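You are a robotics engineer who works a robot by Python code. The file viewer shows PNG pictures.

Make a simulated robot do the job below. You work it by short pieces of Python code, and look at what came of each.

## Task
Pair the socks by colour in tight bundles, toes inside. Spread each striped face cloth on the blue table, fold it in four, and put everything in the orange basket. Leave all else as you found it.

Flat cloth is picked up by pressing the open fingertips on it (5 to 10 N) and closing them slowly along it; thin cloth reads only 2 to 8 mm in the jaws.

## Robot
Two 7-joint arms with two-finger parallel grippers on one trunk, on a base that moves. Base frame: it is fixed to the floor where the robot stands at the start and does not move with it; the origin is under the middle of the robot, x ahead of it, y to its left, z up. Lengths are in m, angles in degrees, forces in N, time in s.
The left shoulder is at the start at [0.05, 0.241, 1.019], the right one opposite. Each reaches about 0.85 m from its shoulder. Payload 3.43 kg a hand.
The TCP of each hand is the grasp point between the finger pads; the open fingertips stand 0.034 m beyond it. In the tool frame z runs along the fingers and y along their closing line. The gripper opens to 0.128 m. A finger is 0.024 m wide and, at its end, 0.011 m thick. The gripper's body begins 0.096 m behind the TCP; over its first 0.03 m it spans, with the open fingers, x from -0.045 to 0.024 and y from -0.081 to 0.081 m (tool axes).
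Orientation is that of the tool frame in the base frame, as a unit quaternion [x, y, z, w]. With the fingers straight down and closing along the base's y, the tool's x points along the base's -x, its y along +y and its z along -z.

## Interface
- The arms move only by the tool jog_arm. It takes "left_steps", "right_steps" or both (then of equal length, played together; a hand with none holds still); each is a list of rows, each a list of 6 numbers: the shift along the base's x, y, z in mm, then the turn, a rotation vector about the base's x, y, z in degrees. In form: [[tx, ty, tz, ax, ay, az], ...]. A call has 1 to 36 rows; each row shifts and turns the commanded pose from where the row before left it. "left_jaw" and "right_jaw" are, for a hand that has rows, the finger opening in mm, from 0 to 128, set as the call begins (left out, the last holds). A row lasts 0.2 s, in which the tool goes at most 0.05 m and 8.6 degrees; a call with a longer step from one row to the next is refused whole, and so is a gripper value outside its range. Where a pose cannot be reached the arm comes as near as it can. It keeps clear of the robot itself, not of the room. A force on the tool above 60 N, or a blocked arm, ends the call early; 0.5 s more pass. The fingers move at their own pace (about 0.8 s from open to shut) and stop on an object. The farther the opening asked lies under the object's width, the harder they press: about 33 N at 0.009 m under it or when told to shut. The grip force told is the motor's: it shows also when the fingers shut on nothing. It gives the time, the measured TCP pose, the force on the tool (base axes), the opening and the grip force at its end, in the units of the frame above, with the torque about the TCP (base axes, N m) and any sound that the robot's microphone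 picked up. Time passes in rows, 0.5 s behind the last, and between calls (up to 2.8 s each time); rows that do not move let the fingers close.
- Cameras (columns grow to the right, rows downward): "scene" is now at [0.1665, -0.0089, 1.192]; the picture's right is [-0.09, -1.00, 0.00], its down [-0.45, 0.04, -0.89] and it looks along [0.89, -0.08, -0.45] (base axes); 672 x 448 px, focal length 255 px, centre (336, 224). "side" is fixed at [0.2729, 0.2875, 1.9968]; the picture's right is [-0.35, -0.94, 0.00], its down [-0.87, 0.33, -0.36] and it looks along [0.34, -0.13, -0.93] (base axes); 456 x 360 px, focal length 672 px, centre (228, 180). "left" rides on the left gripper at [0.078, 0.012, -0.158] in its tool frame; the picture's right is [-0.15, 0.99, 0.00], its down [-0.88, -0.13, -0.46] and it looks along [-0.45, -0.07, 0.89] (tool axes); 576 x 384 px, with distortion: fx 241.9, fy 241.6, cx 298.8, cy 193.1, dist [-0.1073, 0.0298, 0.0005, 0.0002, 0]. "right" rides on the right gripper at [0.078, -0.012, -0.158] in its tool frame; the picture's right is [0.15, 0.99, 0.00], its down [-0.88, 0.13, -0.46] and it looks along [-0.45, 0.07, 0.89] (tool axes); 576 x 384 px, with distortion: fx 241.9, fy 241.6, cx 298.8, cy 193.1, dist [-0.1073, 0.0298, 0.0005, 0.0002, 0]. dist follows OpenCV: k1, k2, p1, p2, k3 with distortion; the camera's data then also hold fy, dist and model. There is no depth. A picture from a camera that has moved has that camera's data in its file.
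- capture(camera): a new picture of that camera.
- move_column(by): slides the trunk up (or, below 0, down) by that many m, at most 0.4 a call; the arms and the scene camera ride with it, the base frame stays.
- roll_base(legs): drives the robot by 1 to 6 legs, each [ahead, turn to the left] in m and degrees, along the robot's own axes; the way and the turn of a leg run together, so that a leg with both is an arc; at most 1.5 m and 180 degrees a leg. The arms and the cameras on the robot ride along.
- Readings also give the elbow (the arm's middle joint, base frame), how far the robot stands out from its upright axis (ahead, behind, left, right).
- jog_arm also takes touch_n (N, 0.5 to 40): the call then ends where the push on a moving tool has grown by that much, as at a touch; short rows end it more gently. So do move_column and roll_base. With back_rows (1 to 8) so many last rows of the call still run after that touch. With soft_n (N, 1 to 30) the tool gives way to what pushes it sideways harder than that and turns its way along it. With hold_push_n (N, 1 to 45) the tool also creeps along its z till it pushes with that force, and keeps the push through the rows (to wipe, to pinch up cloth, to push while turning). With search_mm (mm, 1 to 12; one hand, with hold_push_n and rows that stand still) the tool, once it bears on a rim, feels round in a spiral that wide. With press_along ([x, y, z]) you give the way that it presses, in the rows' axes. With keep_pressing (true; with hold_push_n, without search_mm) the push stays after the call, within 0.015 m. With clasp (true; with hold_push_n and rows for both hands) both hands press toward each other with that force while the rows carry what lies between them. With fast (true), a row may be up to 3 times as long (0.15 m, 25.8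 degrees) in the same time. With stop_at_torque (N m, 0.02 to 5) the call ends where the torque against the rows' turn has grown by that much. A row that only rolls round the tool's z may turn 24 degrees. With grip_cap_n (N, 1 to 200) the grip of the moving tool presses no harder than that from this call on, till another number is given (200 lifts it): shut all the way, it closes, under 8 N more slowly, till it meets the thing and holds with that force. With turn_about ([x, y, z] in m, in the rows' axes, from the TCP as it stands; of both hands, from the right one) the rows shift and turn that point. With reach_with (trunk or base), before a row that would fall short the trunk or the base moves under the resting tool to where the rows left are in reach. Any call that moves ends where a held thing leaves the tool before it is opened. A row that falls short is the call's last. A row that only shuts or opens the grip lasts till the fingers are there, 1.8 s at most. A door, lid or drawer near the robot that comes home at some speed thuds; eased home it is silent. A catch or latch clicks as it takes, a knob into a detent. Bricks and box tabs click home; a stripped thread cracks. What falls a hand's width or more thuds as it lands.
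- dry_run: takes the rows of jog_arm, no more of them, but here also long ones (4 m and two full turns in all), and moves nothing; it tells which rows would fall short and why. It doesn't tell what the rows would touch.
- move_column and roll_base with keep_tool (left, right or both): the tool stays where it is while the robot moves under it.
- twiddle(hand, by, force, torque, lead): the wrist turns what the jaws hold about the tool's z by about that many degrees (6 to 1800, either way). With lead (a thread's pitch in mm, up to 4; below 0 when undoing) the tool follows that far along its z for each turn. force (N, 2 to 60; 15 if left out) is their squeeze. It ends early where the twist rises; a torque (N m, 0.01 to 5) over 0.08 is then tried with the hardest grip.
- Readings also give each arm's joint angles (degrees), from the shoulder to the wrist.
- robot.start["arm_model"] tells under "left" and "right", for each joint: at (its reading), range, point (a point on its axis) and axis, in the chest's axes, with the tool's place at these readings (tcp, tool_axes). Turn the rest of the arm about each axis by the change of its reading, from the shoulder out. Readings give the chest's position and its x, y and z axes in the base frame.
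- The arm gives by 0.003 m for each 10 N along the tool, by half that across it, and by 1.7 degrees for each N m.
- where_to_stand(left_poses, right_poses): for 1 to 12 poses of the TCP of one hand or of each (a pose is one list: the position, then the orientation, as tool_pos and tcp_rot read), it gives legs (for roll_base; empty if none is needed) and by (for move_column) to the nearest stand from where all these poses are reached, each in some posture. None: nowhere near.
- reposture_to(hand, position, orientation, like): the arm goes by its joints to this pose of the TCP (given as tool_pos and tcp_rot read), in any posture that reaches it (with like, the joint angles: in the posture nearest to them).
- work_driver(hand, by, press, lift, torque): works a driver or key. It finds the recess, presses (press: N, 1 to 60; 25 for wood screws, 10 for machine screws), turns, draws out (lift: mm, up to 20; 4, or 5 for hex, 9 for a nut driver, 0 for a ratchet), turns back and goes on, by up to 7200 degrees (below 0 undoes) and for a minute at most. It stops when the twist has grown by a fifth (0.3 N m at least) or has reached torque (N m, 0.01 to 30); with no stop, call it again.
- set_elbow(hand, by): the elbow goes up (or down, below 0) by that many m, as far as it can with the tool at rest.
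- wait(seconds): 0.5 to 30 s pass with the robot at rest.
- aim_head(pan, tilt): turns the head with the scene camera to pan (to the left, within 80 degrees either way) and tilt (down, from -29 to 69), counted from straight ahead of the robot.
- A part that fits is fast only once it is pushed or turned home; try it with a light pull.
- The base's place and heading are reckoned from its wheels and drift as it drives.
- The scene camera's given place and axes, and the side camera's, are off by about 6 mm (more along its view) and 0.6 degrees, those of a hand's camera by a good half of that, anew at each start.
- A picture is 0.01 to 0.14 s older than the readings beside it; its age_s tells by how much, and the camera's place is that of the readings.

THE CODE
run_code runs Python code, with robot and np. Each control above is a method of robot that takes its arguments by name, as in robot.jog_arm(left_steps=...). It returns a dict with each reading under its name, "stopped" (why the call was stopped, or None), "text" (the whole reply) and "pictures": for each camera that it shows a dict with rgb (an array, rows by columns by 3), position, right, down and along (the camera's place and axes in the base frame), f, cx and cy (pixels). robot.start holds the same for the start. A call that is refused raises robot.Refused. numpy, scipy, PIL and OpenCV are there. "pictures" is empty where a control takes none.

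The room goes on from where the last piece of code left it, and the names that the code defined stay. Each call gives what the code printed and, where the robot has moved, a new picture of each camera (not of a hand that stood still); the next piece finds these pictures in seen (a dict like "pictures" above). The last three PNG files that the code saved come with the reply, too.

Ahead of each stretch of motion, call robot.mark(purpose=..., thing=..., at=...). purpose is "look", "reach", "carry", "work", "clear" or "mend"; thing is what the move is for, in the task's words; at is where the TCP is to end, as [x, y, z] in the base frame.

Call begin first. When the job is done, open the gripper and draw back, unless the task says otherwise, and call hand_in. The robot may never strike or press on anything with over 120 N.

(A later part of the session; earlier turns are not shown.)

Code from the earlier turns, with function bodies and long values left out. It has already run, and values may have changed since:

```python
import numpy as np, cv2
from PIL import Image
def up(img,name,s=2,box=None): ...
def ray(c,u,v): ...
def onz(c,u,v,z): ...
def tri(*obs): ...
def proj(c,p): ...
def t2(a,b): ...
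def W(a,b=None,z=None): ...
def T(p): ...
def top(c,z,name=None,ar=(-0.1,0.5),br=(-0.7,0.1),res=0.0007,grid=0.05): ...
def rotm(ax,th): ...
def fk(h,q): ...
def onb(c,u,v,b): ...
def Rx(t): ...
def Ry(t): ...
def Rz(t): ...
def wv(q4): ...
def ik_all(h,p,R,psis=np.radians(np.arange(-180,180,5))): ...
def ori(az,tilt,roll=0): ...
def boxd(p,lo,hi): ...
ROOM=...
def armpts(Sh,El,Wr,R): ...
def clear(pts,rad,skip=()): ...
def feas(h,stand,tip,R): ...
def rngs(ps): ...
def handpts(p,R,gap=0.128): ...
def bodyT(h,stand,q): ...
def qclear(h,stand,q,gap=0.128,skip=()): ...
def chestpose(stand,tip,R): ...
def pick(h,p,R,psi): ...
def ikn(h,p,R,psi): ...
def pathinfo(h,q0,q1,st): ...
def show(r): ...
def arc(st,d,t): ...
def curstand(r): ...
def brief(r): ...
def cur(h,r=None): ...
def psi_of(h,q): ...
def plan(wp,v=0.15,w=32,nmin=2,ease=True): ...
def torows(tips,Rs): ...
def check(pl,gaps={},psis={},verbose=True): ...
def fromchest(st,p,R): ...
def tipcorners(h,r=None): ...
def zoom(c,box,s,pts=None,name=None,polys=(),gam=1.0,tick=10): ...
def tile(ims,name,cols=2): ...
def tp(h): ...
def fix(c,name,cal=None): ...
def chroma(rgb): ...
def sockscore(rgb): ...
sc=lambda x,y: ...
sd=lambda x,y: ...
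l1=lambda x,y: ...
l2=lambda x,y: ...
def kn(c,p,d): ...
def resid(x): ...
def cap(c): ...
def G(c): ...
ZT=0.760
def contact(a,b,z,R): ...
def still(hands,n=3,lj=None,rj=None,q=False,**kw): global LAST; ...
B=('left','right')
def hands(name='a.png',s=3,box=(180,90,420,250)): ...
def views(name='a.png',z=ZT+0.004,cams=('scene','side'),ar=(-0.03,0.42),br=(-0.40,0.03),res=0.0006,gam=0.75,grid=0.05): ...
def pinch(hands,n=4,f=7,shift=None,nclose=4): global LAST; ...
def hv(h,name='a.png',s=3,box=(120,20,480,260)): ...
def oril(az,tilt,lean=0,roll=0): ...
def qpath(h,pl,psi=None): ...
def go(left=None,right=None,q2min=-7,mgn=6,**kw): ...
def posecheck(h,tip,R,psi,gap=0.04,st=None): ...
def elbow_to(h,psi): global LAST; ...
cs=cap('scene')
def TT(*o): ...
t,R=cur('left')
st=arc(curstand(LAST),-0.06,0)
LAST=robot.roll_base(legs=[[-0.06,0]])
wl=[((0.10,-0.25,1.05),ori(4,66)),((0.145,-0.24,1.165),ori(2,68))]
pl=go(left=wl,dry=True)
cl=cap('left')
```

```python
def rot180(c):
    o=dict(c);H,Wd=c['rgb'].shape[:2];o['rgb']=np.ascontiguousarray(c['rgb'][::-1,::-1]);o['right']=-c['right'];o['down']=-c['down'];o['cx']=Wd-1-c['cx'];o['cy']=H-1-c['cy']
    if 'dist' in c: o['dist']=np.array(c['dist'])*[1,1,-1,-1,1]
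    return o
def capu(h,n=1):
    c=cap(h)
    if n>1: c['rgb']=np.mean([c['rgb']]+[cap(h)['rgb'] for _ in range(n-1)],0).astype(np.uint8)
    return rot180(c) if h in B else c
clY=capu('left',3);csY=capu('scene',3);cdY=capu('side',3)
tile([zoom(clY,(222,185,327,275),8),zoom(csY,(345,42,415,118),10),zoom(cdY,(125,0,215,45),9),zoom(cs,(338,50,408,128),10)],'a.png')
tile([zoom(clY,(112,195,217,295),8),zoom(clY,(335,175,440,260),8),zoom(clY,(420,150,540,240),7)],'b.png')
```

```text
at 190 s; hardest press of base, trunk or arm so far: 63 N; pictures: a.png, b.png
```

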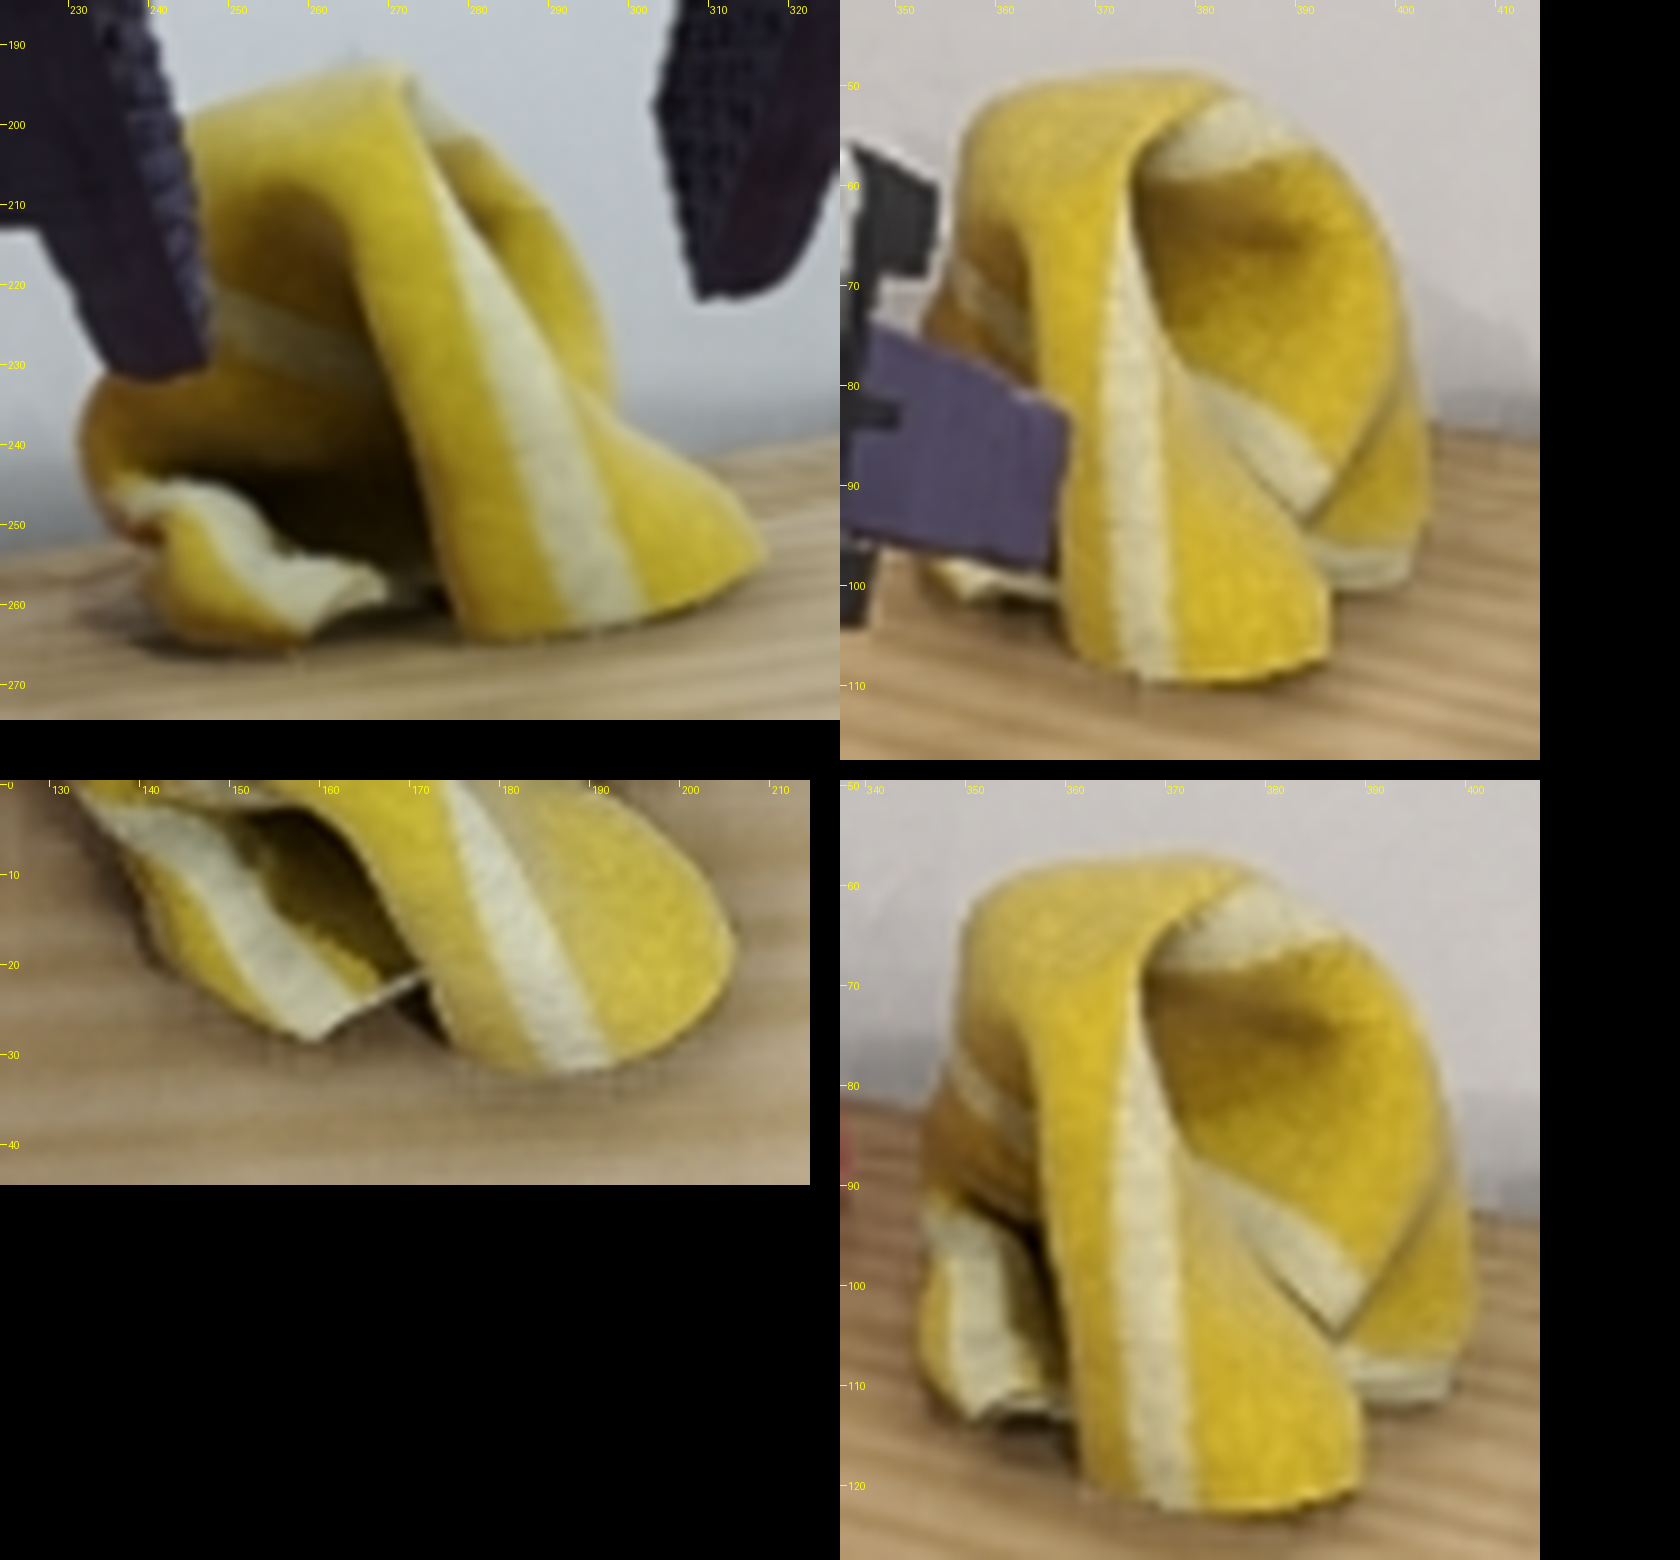

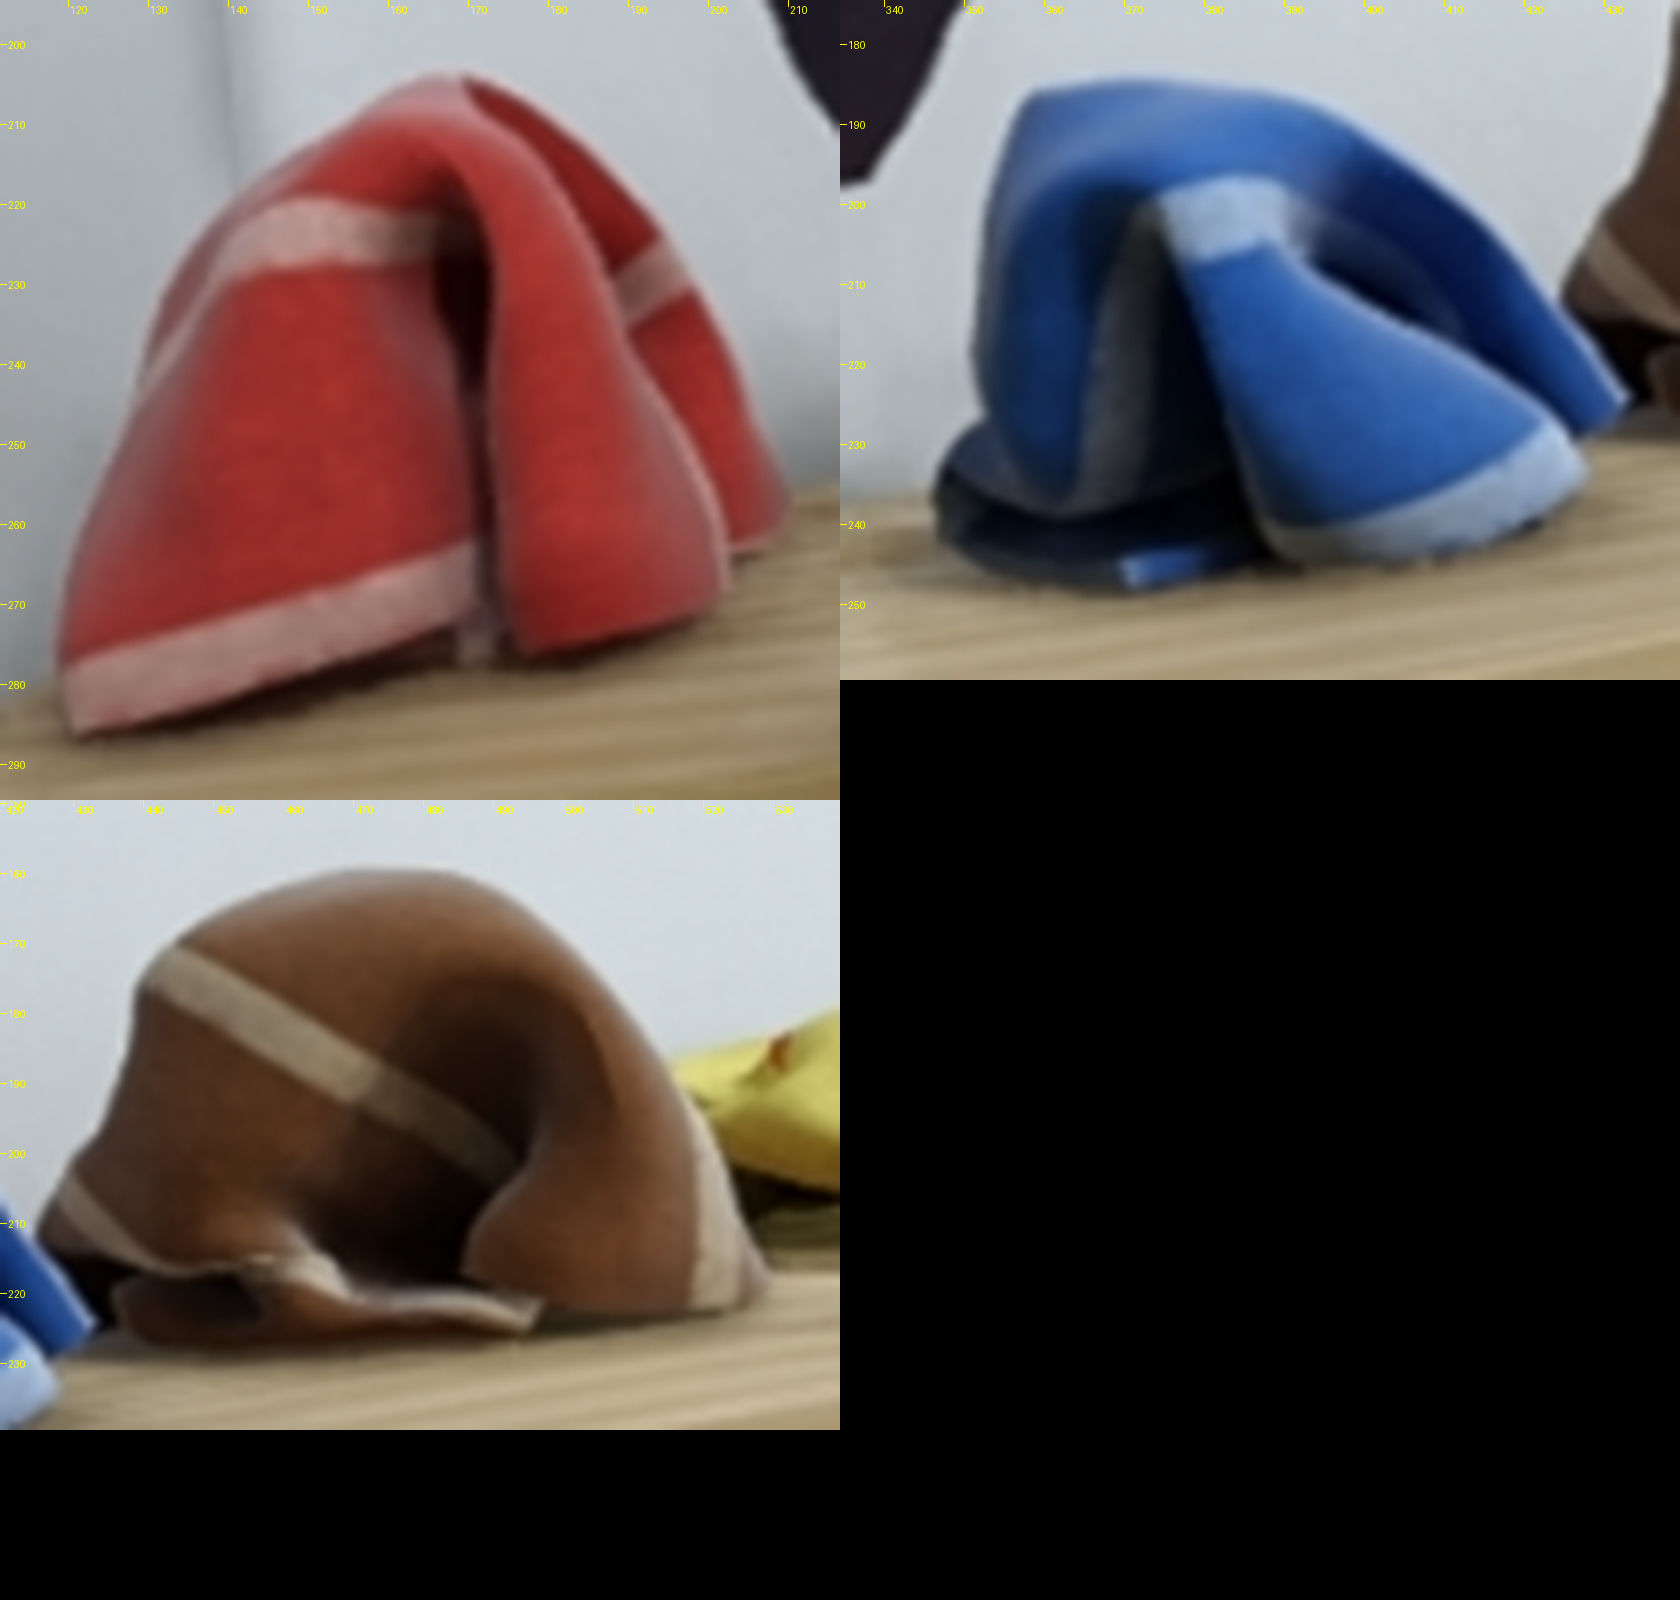

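```python
print(TT((clY,258,264),(cdY,159,28)),TT((clY,269,258),(cdY,171.5,21)),TT((clY,246,245),(cdY,146,7)),TT((clY,297,262),(cdY,188,31)),TT((clY,278,263),(cdY,175,28)))
ZS=1.098
ROOM['shelf']=([0.172,-2,1.072],[0.5,0.1,ZS])
R=ori(2,50);g=(0.247,-0.211)
wl=[(contact(0.22,-0.218,1.135,ori(2,56)),ori(2,56)),(contact(g[0]-.003,g[1],1.115,R),R),(contact(*g,1.104,R),R)]
robot.mark(purpose='reach',thing='yellow striped face cloth',at=list(W((g[0]-.02,g[1],1.13))))
go(left=wl,lj=32,v=0.1,force=True,dry=True)
```

```text
(array([ 0.2445, -0.2118,  1.1059]), [0.0, 0.0]) (array([ 0.2519, -0.2293,  1.1101]), [0.0033, 0.0033]) (array([ 0.27  , -0.1966,  1.1281]), [0.0006, 0.0006]) (array([ 0.2346, -0.2577,  1.1037]), [0.0014, 0.0014]) (array([ 0.2425, -0.2366,  1.1041]), [0.0001, 0.0001])
  left q2 min -0.8 margins [105.  22. 132.  21. 151.  14. 161.]
  chk left rows 8 psi 13 arm 0.061 handle@4 hand 0.010 shelf@8 joint (13.7, 'q6', 0)
  hands apart 0.350
  dry: every row is in reach
at 190 s; hardest press of base, trunk or arm so far: 63 N; pictures: scene, side
```

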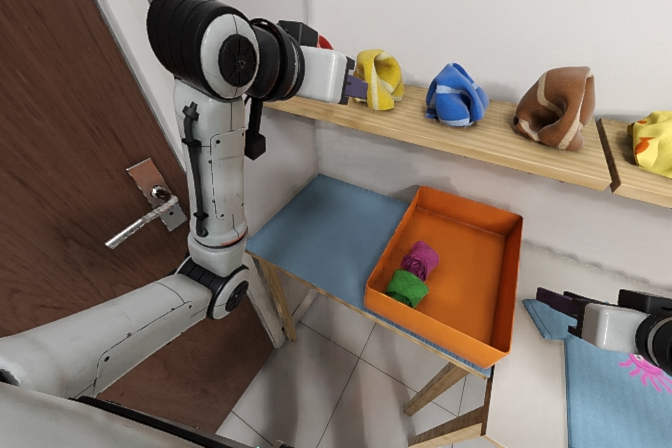

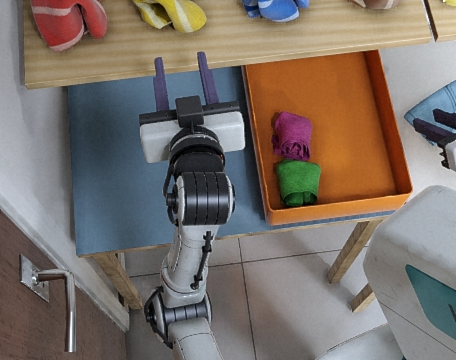

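```python
g=(0.250,-0.208)
wl=[(contact(0.215,-0.215,1.14,ori(2,56)),ori(2,56)),(contact(g[0]-.008,g[1],1.118,R),R),(contact(*g,1.103,R),R)]
go(left=wl,lj=36,v=0.1,hold=1)
def hu(h,name='a.png',s=4,box=(170,150,400,320)): zoom(capu(h),box,s,gam=.7,tick=20,name=name)
hu('left','b.png')
robot.mark(purpose='work',thing='yellow striped face cloth',at=LAST['left_tool_pos'])
pinch(['left'],n=3,f=5,nclose=6);hu('left')
```

```text
chk left rows 8 psi 13 arm 0.058 handle@4 hand 0.009 shelf@8 joint (13.7, 'q6', 1)
  hands apart 0.350
t 192.4 stopped None stand [-0.403 -0.505 15.126  1.168]
  left tip [ 0.256  -0.2078  1.1108] az/tilt [ 2.1 50.1] F [-1.2  2.9  2.9] gap 0.0357 grip 0.0 q [63.9, -0.9, -13.4, 83.1, 12.3, -95.1, 6.3] elb [-0.138 -0.194  1.05 ]
  right tip [ 0.1319 -0.6754  0.8902] az/tilt [20.2 44.2] F [ 0.1  1.2 -2.4] gap 0.032 grip 0.1 q [25.1, 81.3, -42.6, 136.8, 34.3, -57.3, 61.1] elb [-0.174 -1.009  1.12 ]
   left joints allow a turn about the tool's z of [210.0, -70.0]
   hardest press of base, trunk or arm so far 63 N
   stops so far 2
  psi [12, 90]
pressed [('left', array([ 0.2559, -0.2078,  1.1092]), 4.3)]
t 196.0 stopped None stand [-0.403 -0.505 15.126  1.168]
  left tip [ 0.2556 -0.2067  1.1089] az/tilt [ 2.7 50. ] F [-0.8  4.1  5.4] gap 0.0031 grip 32.9 q [63.7, -0.9, -13.6, 83.2, 11.8, -95.1, 6.6] elb [-0.139 -0.194  1.049]
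  right tip [ 0.1317 -0.6755  0.8903] az/tilt [20.1 44.1] F [ 0.6  0.4 -2.9] gap 0.032 grip 0.0 q [25.1, 81.3, -42.6, 136.8, 34.3, -57.3, 61.1] elb [-0.174 -1.009  1.12 ]
   left joints allow a turn about the tool's z of [210.0, -70.0]
   hardest press of base, trunk or arm so far 63 N
   stops so far 2
at 196 s; hardest press of base, trunk or arm so far: 63 N; pictures: scene, left, side, b.png, a.png
```

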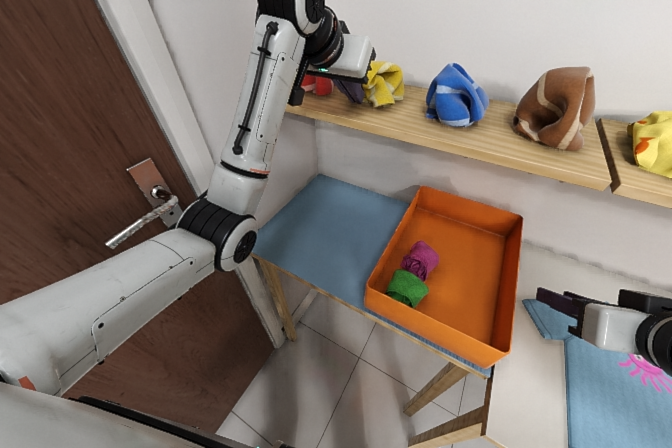

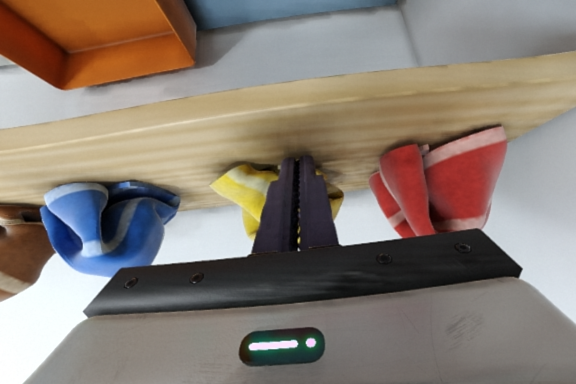

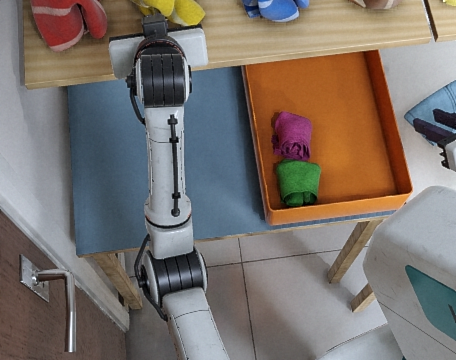

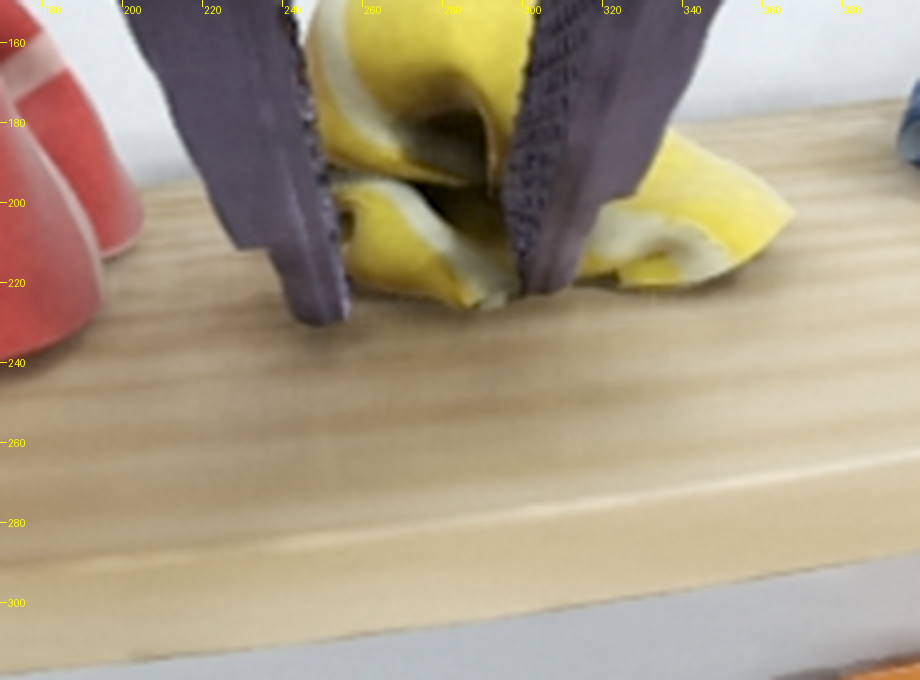

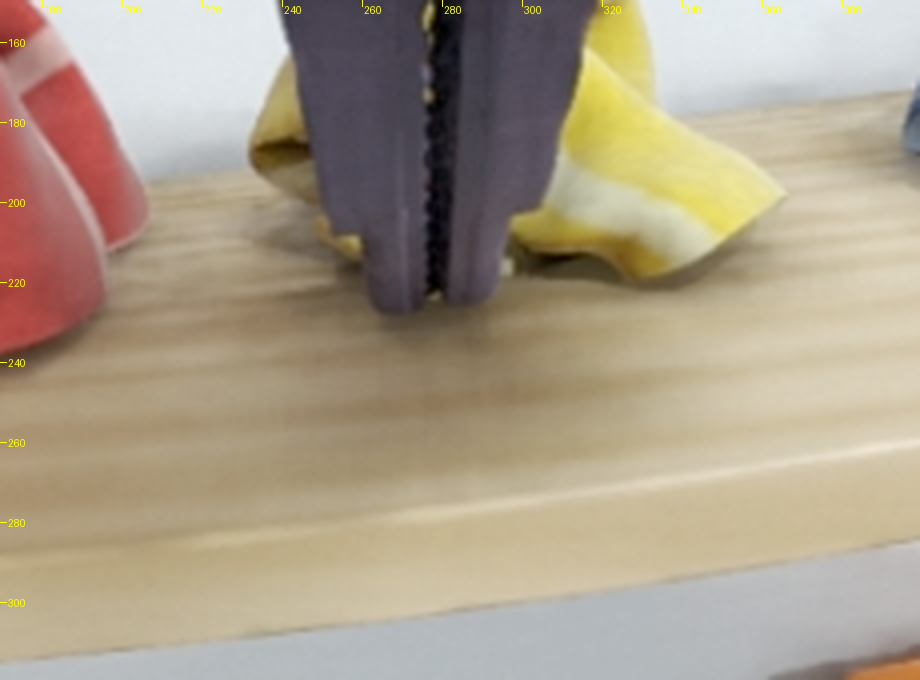

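```python
robot.mark(purpose='carry',thing='yellow striped face cloth',at=list(W((0.07,-0.21,1.2))))
wl=[((0.24,-0.208,1.15),ori(2,55)),((0.19,-0.21,1.22),ori(2,68))]
go(left=wl,v=0.12,hold=1)
def flipview(h,name='a.png',s=2.2): zoom(capu(h),(0,0,576,384),s,gam=.8,tick=40,name=name)
flipview('left')
```

```text
chk left rows 7 psi 12 arm 0.049 handle@7 hand 0.007 shelf@0 joint (16.3, 'q6', 7)
  hands apart 0.389
t 197.9 stopped None stand [-0.403 -0.506 15.12   1.168]
  left tip [ 0.1909 -0.2106  1.2195] az/tilt [ 2. 68.] F [0.5 1.3 3. ] gap 0.0027 grip 33.0 q [60.9, 1.3, -11.0, 107.9, 12.3, -98.6, 8.1] elb [-0.148 -0.183  1.035]
  right tip [ 0.132  -0.6757  0.8901] az/tilt [20.1 44.1] F [ 0.4  0.7 -2.8] gap 0.032 grip 0.0 q [25.1, 81.3, -42.6, 136.8, 34.3, -57.3, 61.1] elb [-0.175 -1.009  1.12 ]
   left joints allow a turn about the tool's z of [230.0, -60.0]
   hardest press of base, trunk or arm so far 63 N
   stops so far 2
  psi [11, 90]
at 198 s; hardest press of base, trunk or arm so far: 63 N; pictures: scene, left, side, a.png
```

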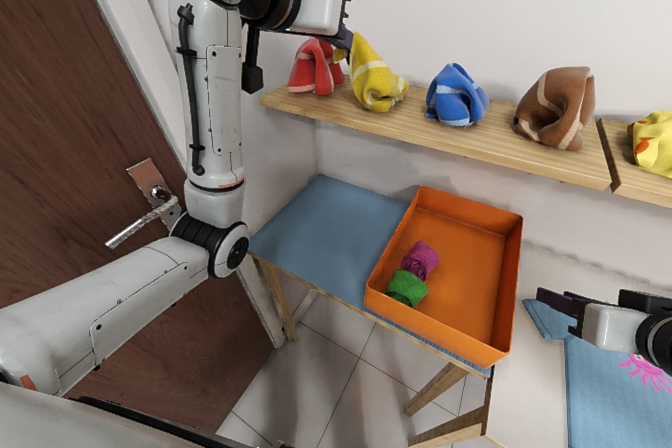

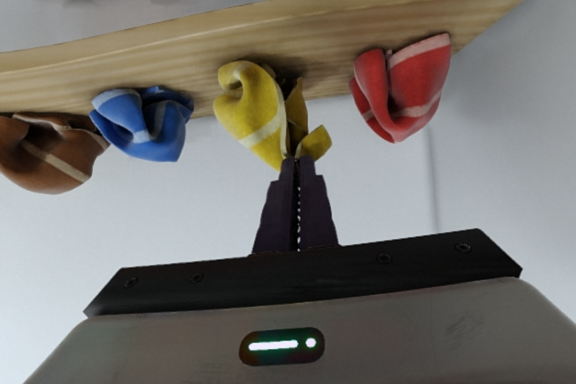

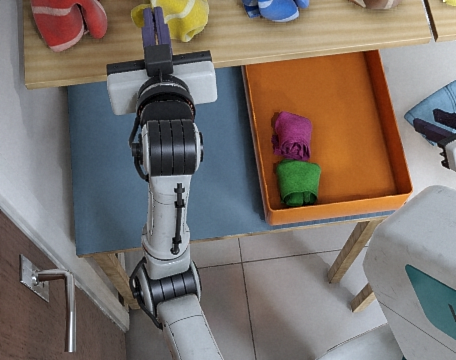

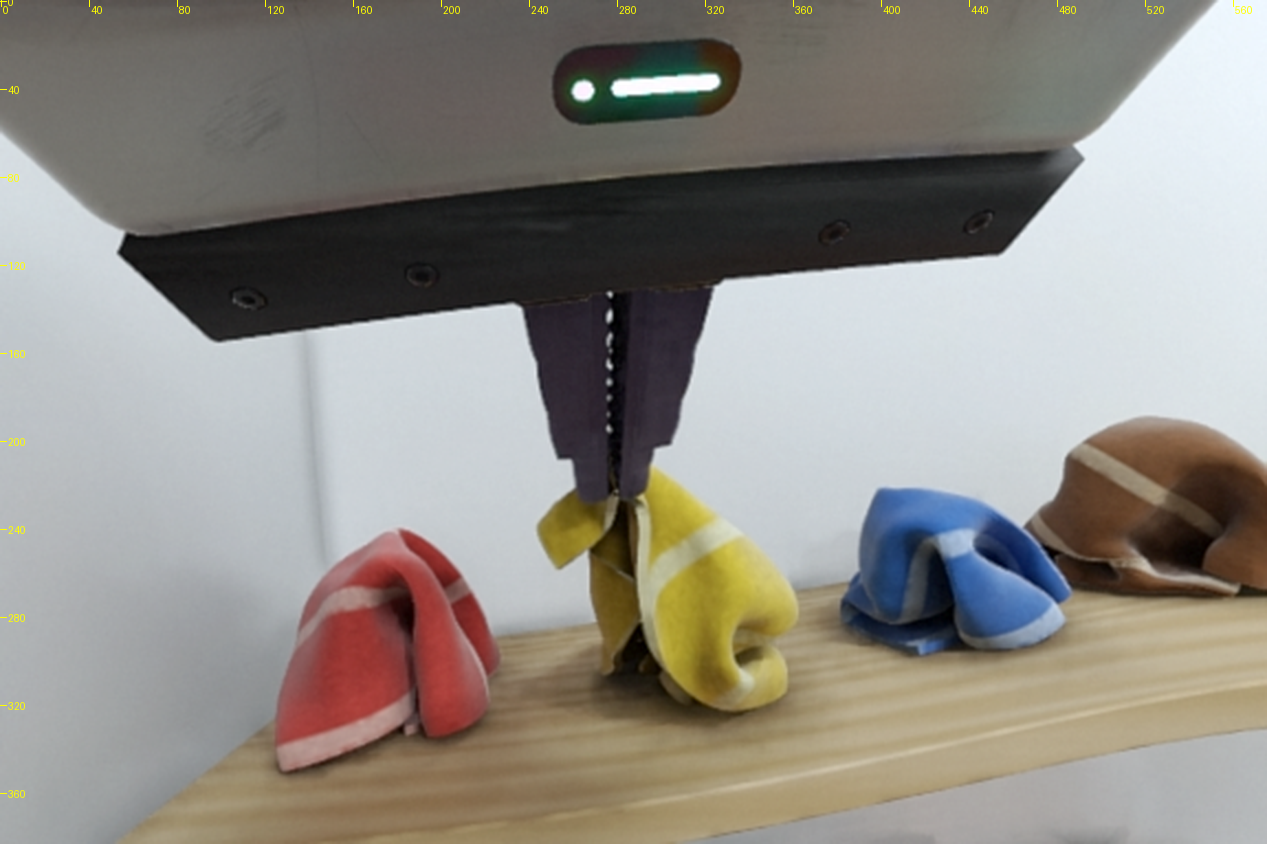

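```python
wl=[((0.13,-0.21,1.28),ori(2,80)),((0.065,-0.20,1.27),ori(2,86)),((0.07,-0.19,1.17),ori(2,80))]
pl=go(left=wl,v=0.12,dry=True)
```

```text
left q2 min 1.2 margins [ 99.  24. 136.   2. 146.  12. 159.]
  chk left rows 12 psi 11 arm 0.018 handle@8 hand 0.114 shelf@0 joint (1.7, 'q4', 12)
  hands apart 0.394
  dry: every row is in reach
at 198 s; hardest press of base, trunk or arm so far: 63 N; pictures: scene, side
```

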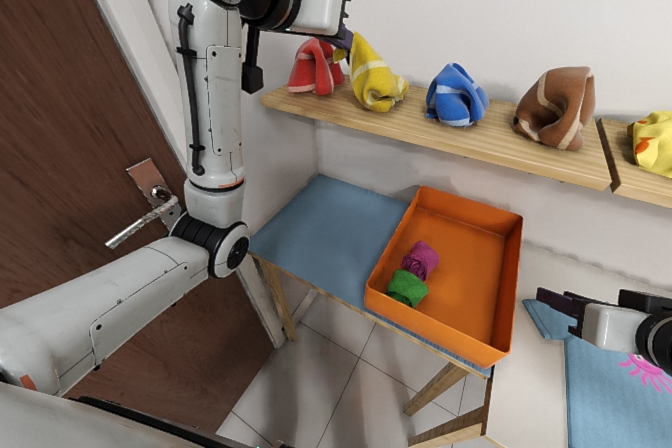

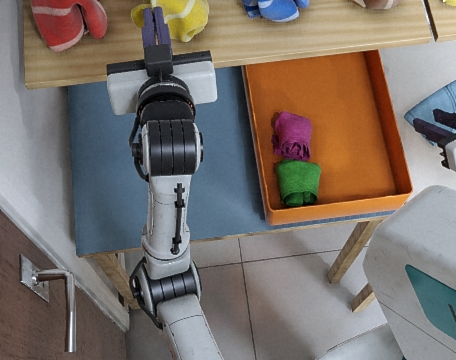

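```python
wl=[((0.15,-0.21,1.28),ori(4,78)),((0.105,-0.205,1.27),ori(5,80)),((0.10,-0.19,1.13),ori(6,73))]
go(left=wl,v=0.12,hold=3,mgn=5.5)
flipview('left');zoom(cap('scene'),(250,40,450,280),4,name='b.png',gam=.8,tick=20)
```

```text
chk left rows 12 psi 11 arm 0.043 handle@8 hand 0.078 shelf@12 joint (8.4, 'q4', 12)
  hands apart 0.371
t 201.4 stopped None stand [-0.403 -0.505 15.12   1.168]
  left tip [ 0.1001 -0.1904  1.1297] az/tilt [ 5.9 72.8] F [-1.6  3.3  3.3] gap 0.0027 grip 33.1 q [34.2, 7.4, -9.7, 135.5, 8.4, -94.6, 10.6] elb [-0.245 -0.175  0.925]
  right tip [ 0.132  -0.6756  0.8901] az/tilt [20.1 44.1] F [-0.2  1.5 -2.8] gap 0.032 grip 0.1 q [25.1, 81.3, -42.6, 136.8, 34.3, -57.3, 61.1] elb [-0.175 -1.009  1.12 ]
   left joints allow a turn about the tool's z of [290.0, -60.0]
   hardest press of base, trunk or arm so far 63 N
   stops so far 2
  psi [12, 90]
at 203 s; hardest press of base, trunk or arm so far: 63 N; pictures: scene, left, side, a.png, b.png
```

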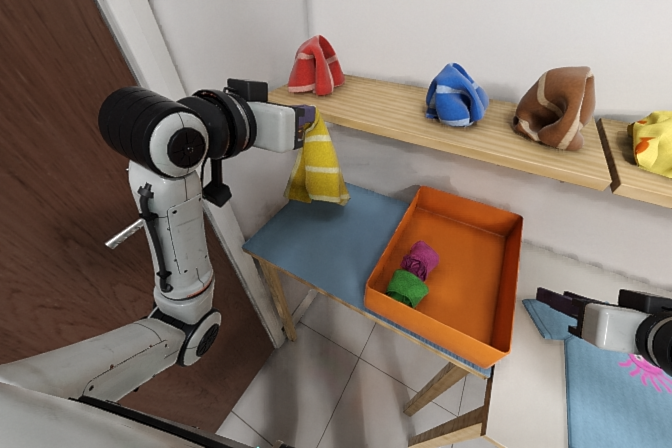

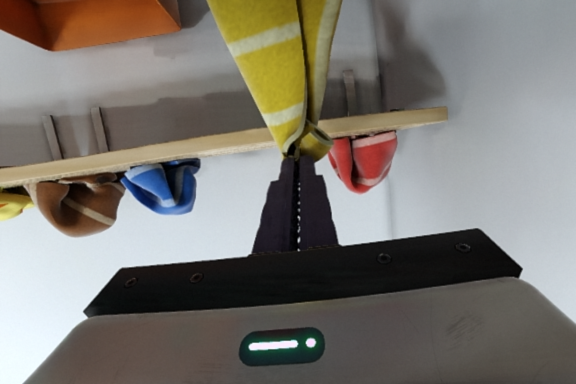

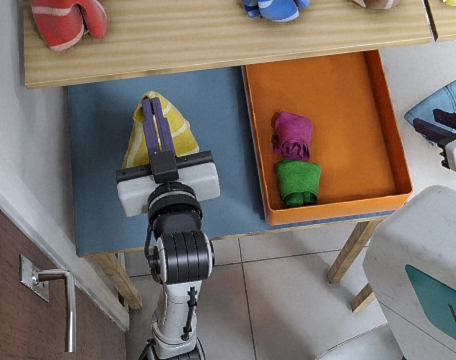

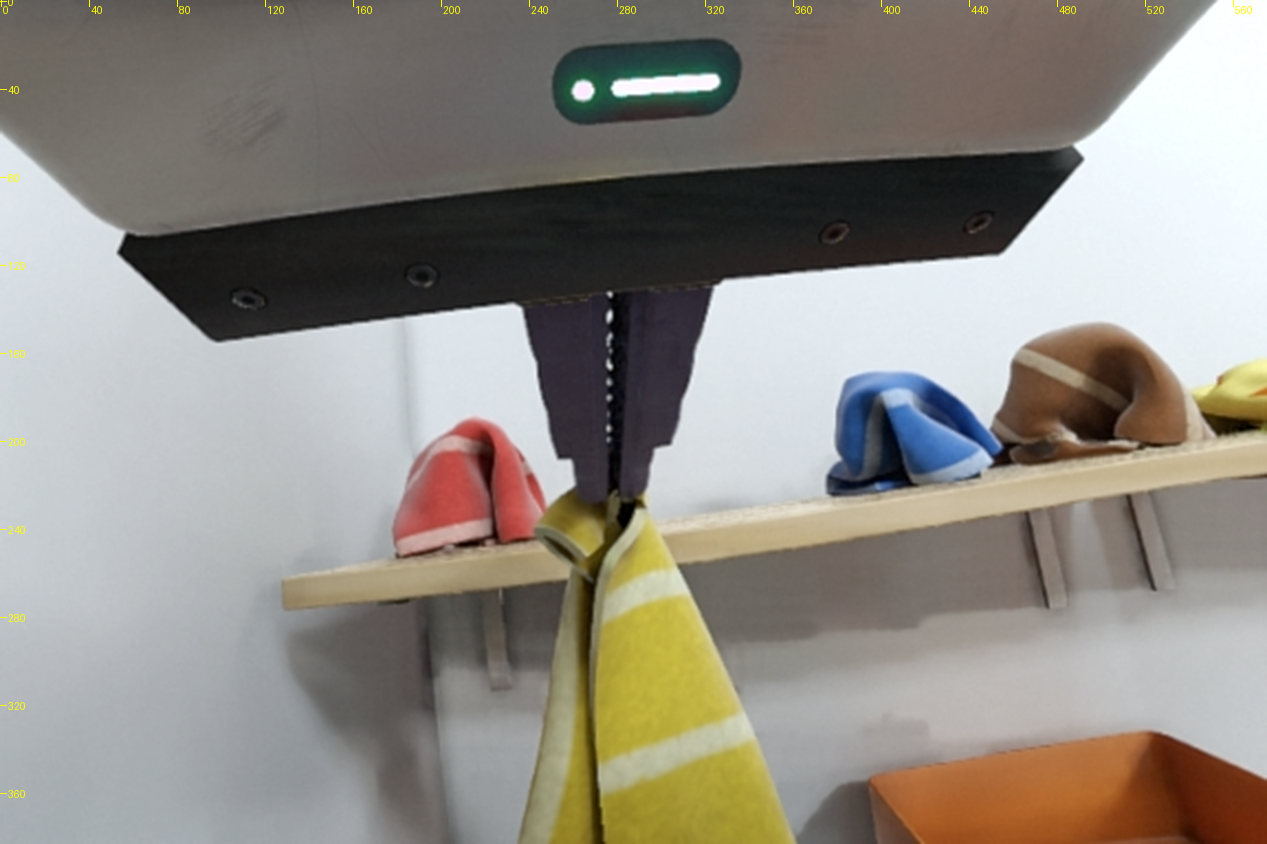

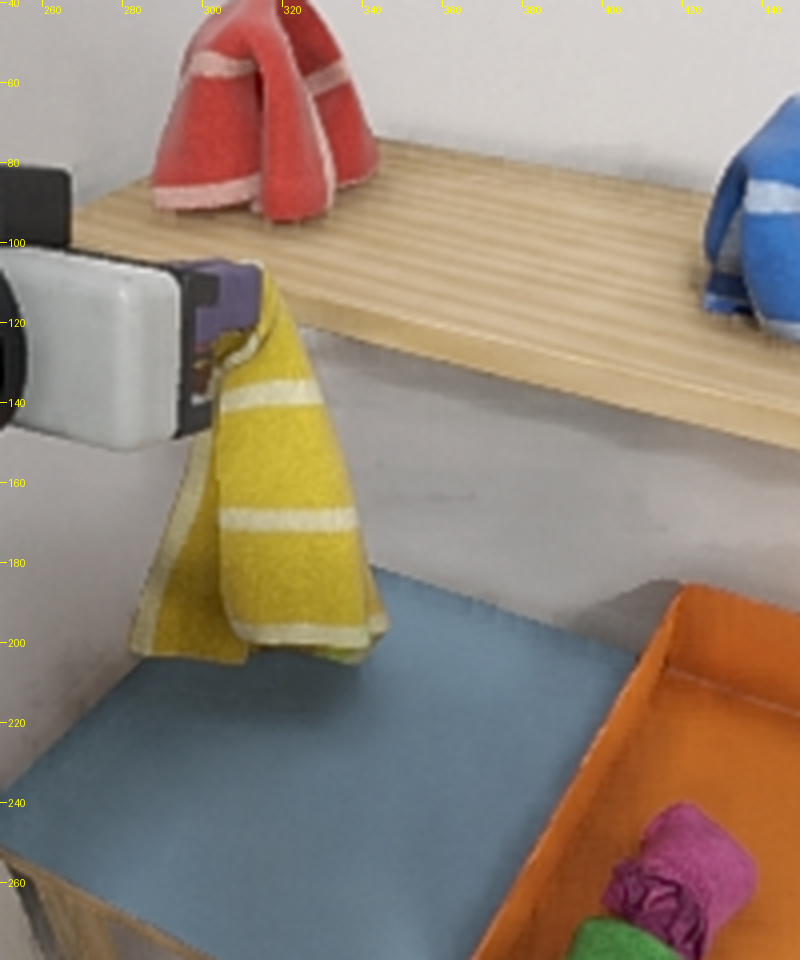

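```python
cs=capu('scene',3);cd=capu('side',3);cl=capu('left',3)
tile([zoom(cs,(270,95,360,215),8,gam=.7),zoom(cd,(110,80,210,180),9,gam=.7),zoom(cl,(220,200,380,384),5,gam=.7)],'a.png',cols=3)
```

```text
at 210 s; hardest press of base, trunk or arm so far: 63 N; pictures: none, as the robot has not moved
```

View /workdir/runs/start0/a.png

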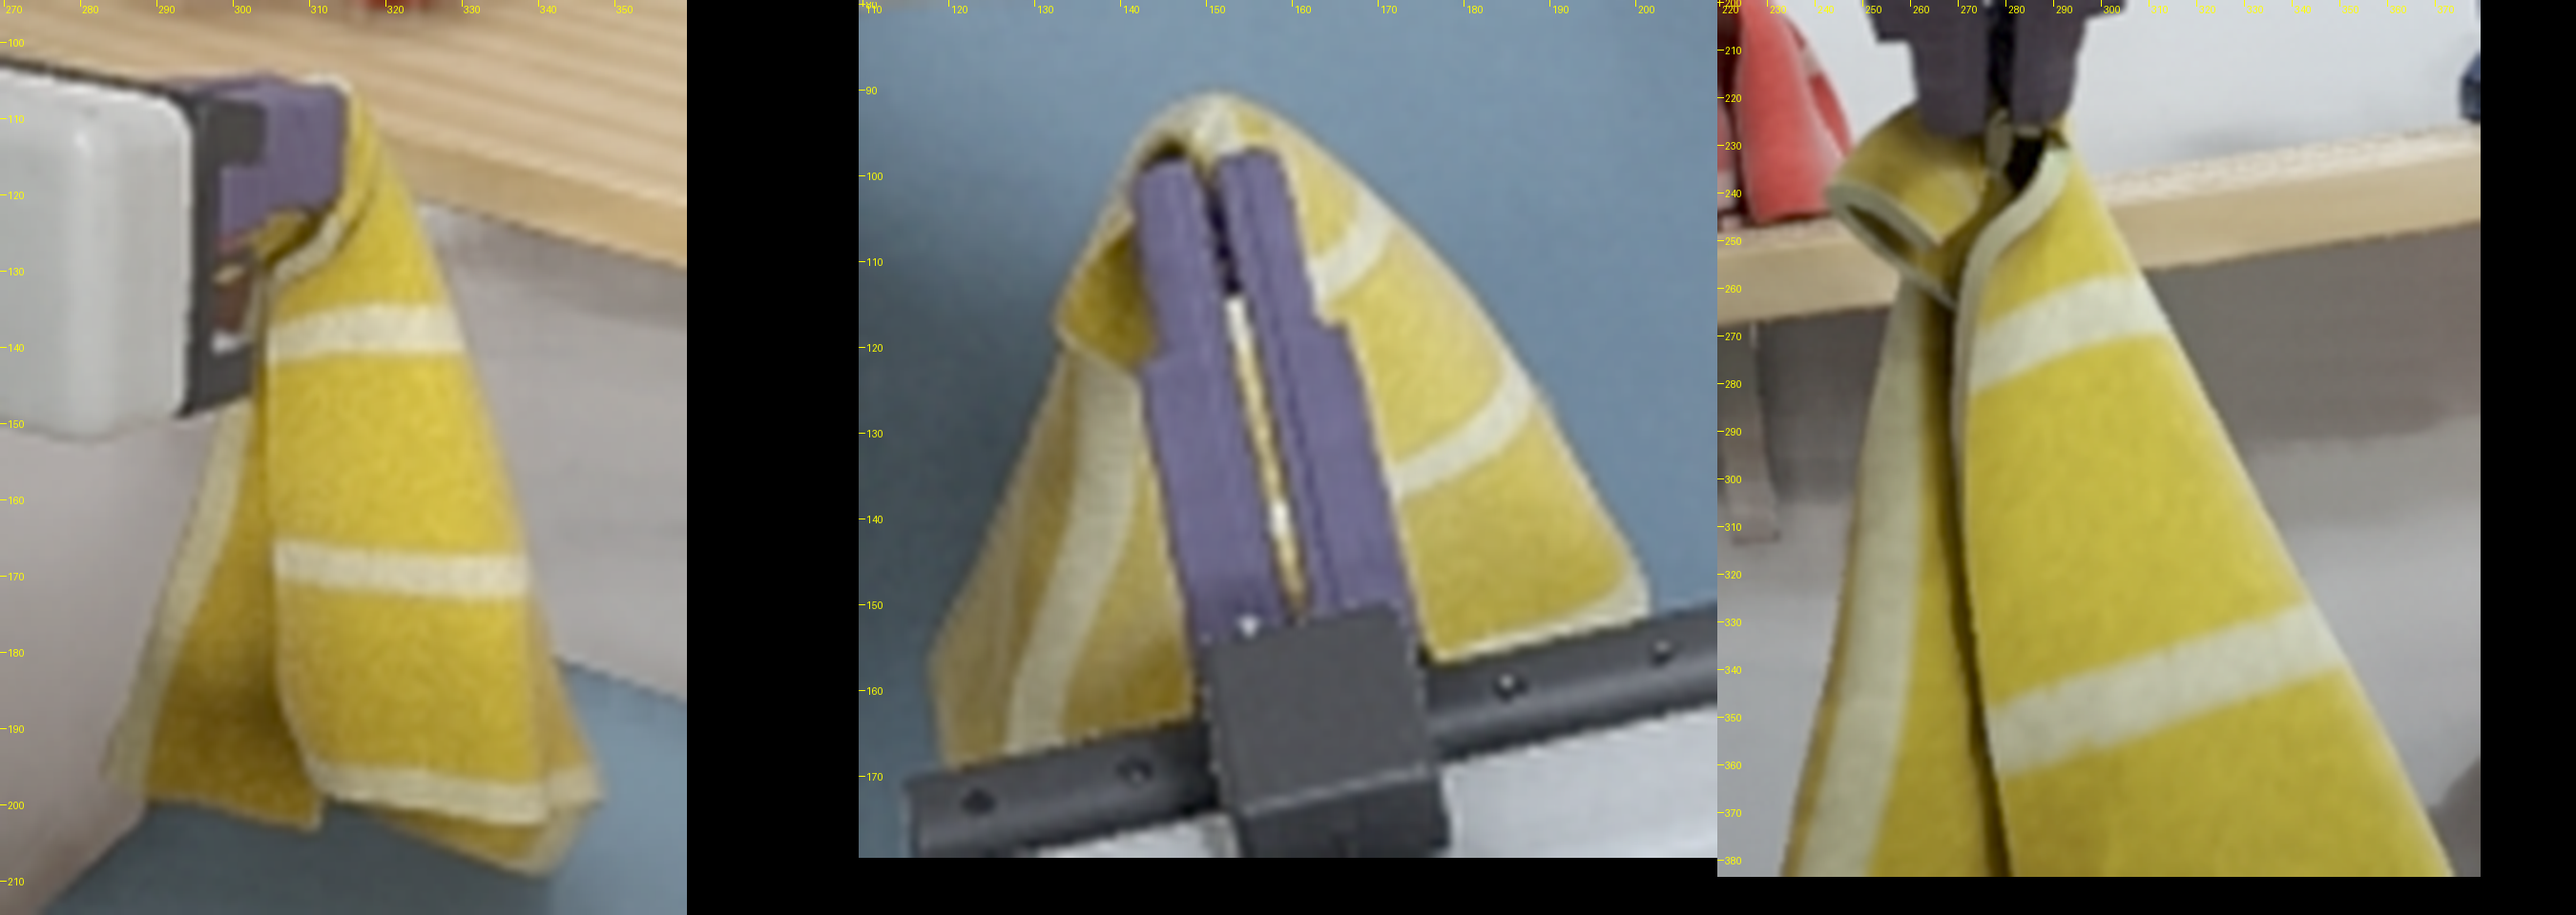

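```python
robot.mark(purpose='work',thing='yellow striped face cloth',at=list(W((0.22,-0.13,0.82))))
wl=[((0.085,-0.235,1.05),ori(14,68)),((0.09,-0.235,0.985),ori(18,62)),((0.16,-0.185,0.89),ori(25,55)),((0.225,-0.135,0.83),ori(30,48))]
pl=go(left=wl,v=0.12,dry=True)
go(left=wl,v=0.12,hold=2,mgn=5.5)
def look(name='a.png'):
    views(name,cams=('scene','side'),ar=(-0.03,0.40),z=ZT+0.005)
look();flipview('left','b.png',2)
```

```text
left q2 min 0.6 margins [ 84.  24. 117.   6. 143.  19. 137.]
  chk left rows 18 psi 12 arm 0.053 handle@0 hand 0.077 shelf@1 joint (6.1, 'q4', 3)
  hands apart 0.273
  dry: every row is in reach
  chk left rows 18 psi 12 arm 0.053 handle@0 hand 0.077 shelf@1 joint (6.1, 'q4', 3)
  hands apart 0.273
t 214.5 stopped None stand [-0.403 -0.505 15.12   1.168]
  left tip [ 0.2251 -0.1345  0.8295] az/tilt [29.5 48. ] F [-1.7  1.   1. ] gap 0.0024 grip 32.7 q [33.3, -0.4, -17.5, 79.4, -15.6, -70.2, 32.6] elb [-0.236 -0.219  0.92 ]
  right tip [ 0.132  -0.6754  0.8901] az/tilt [20.2 44.2] F [ 0.   1.6 -2.3] gap 0.032 grip 0.1 q [25.1, 81.3, -42.6, 136.8, 34.3, -57.3, 61.1] elb [-0.174 -1.009  1.12 ]
   left joints allow a turn about the tool's z of [290.0, -80.0]
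   hardest press of base, trunk or arm so far 63 N
   stops so far 2
  psi [10, 90]
at 214 s; hardest press of base, trunk or arm so far: 63 N; pictures: scene, left, side, a.png, b.png
```

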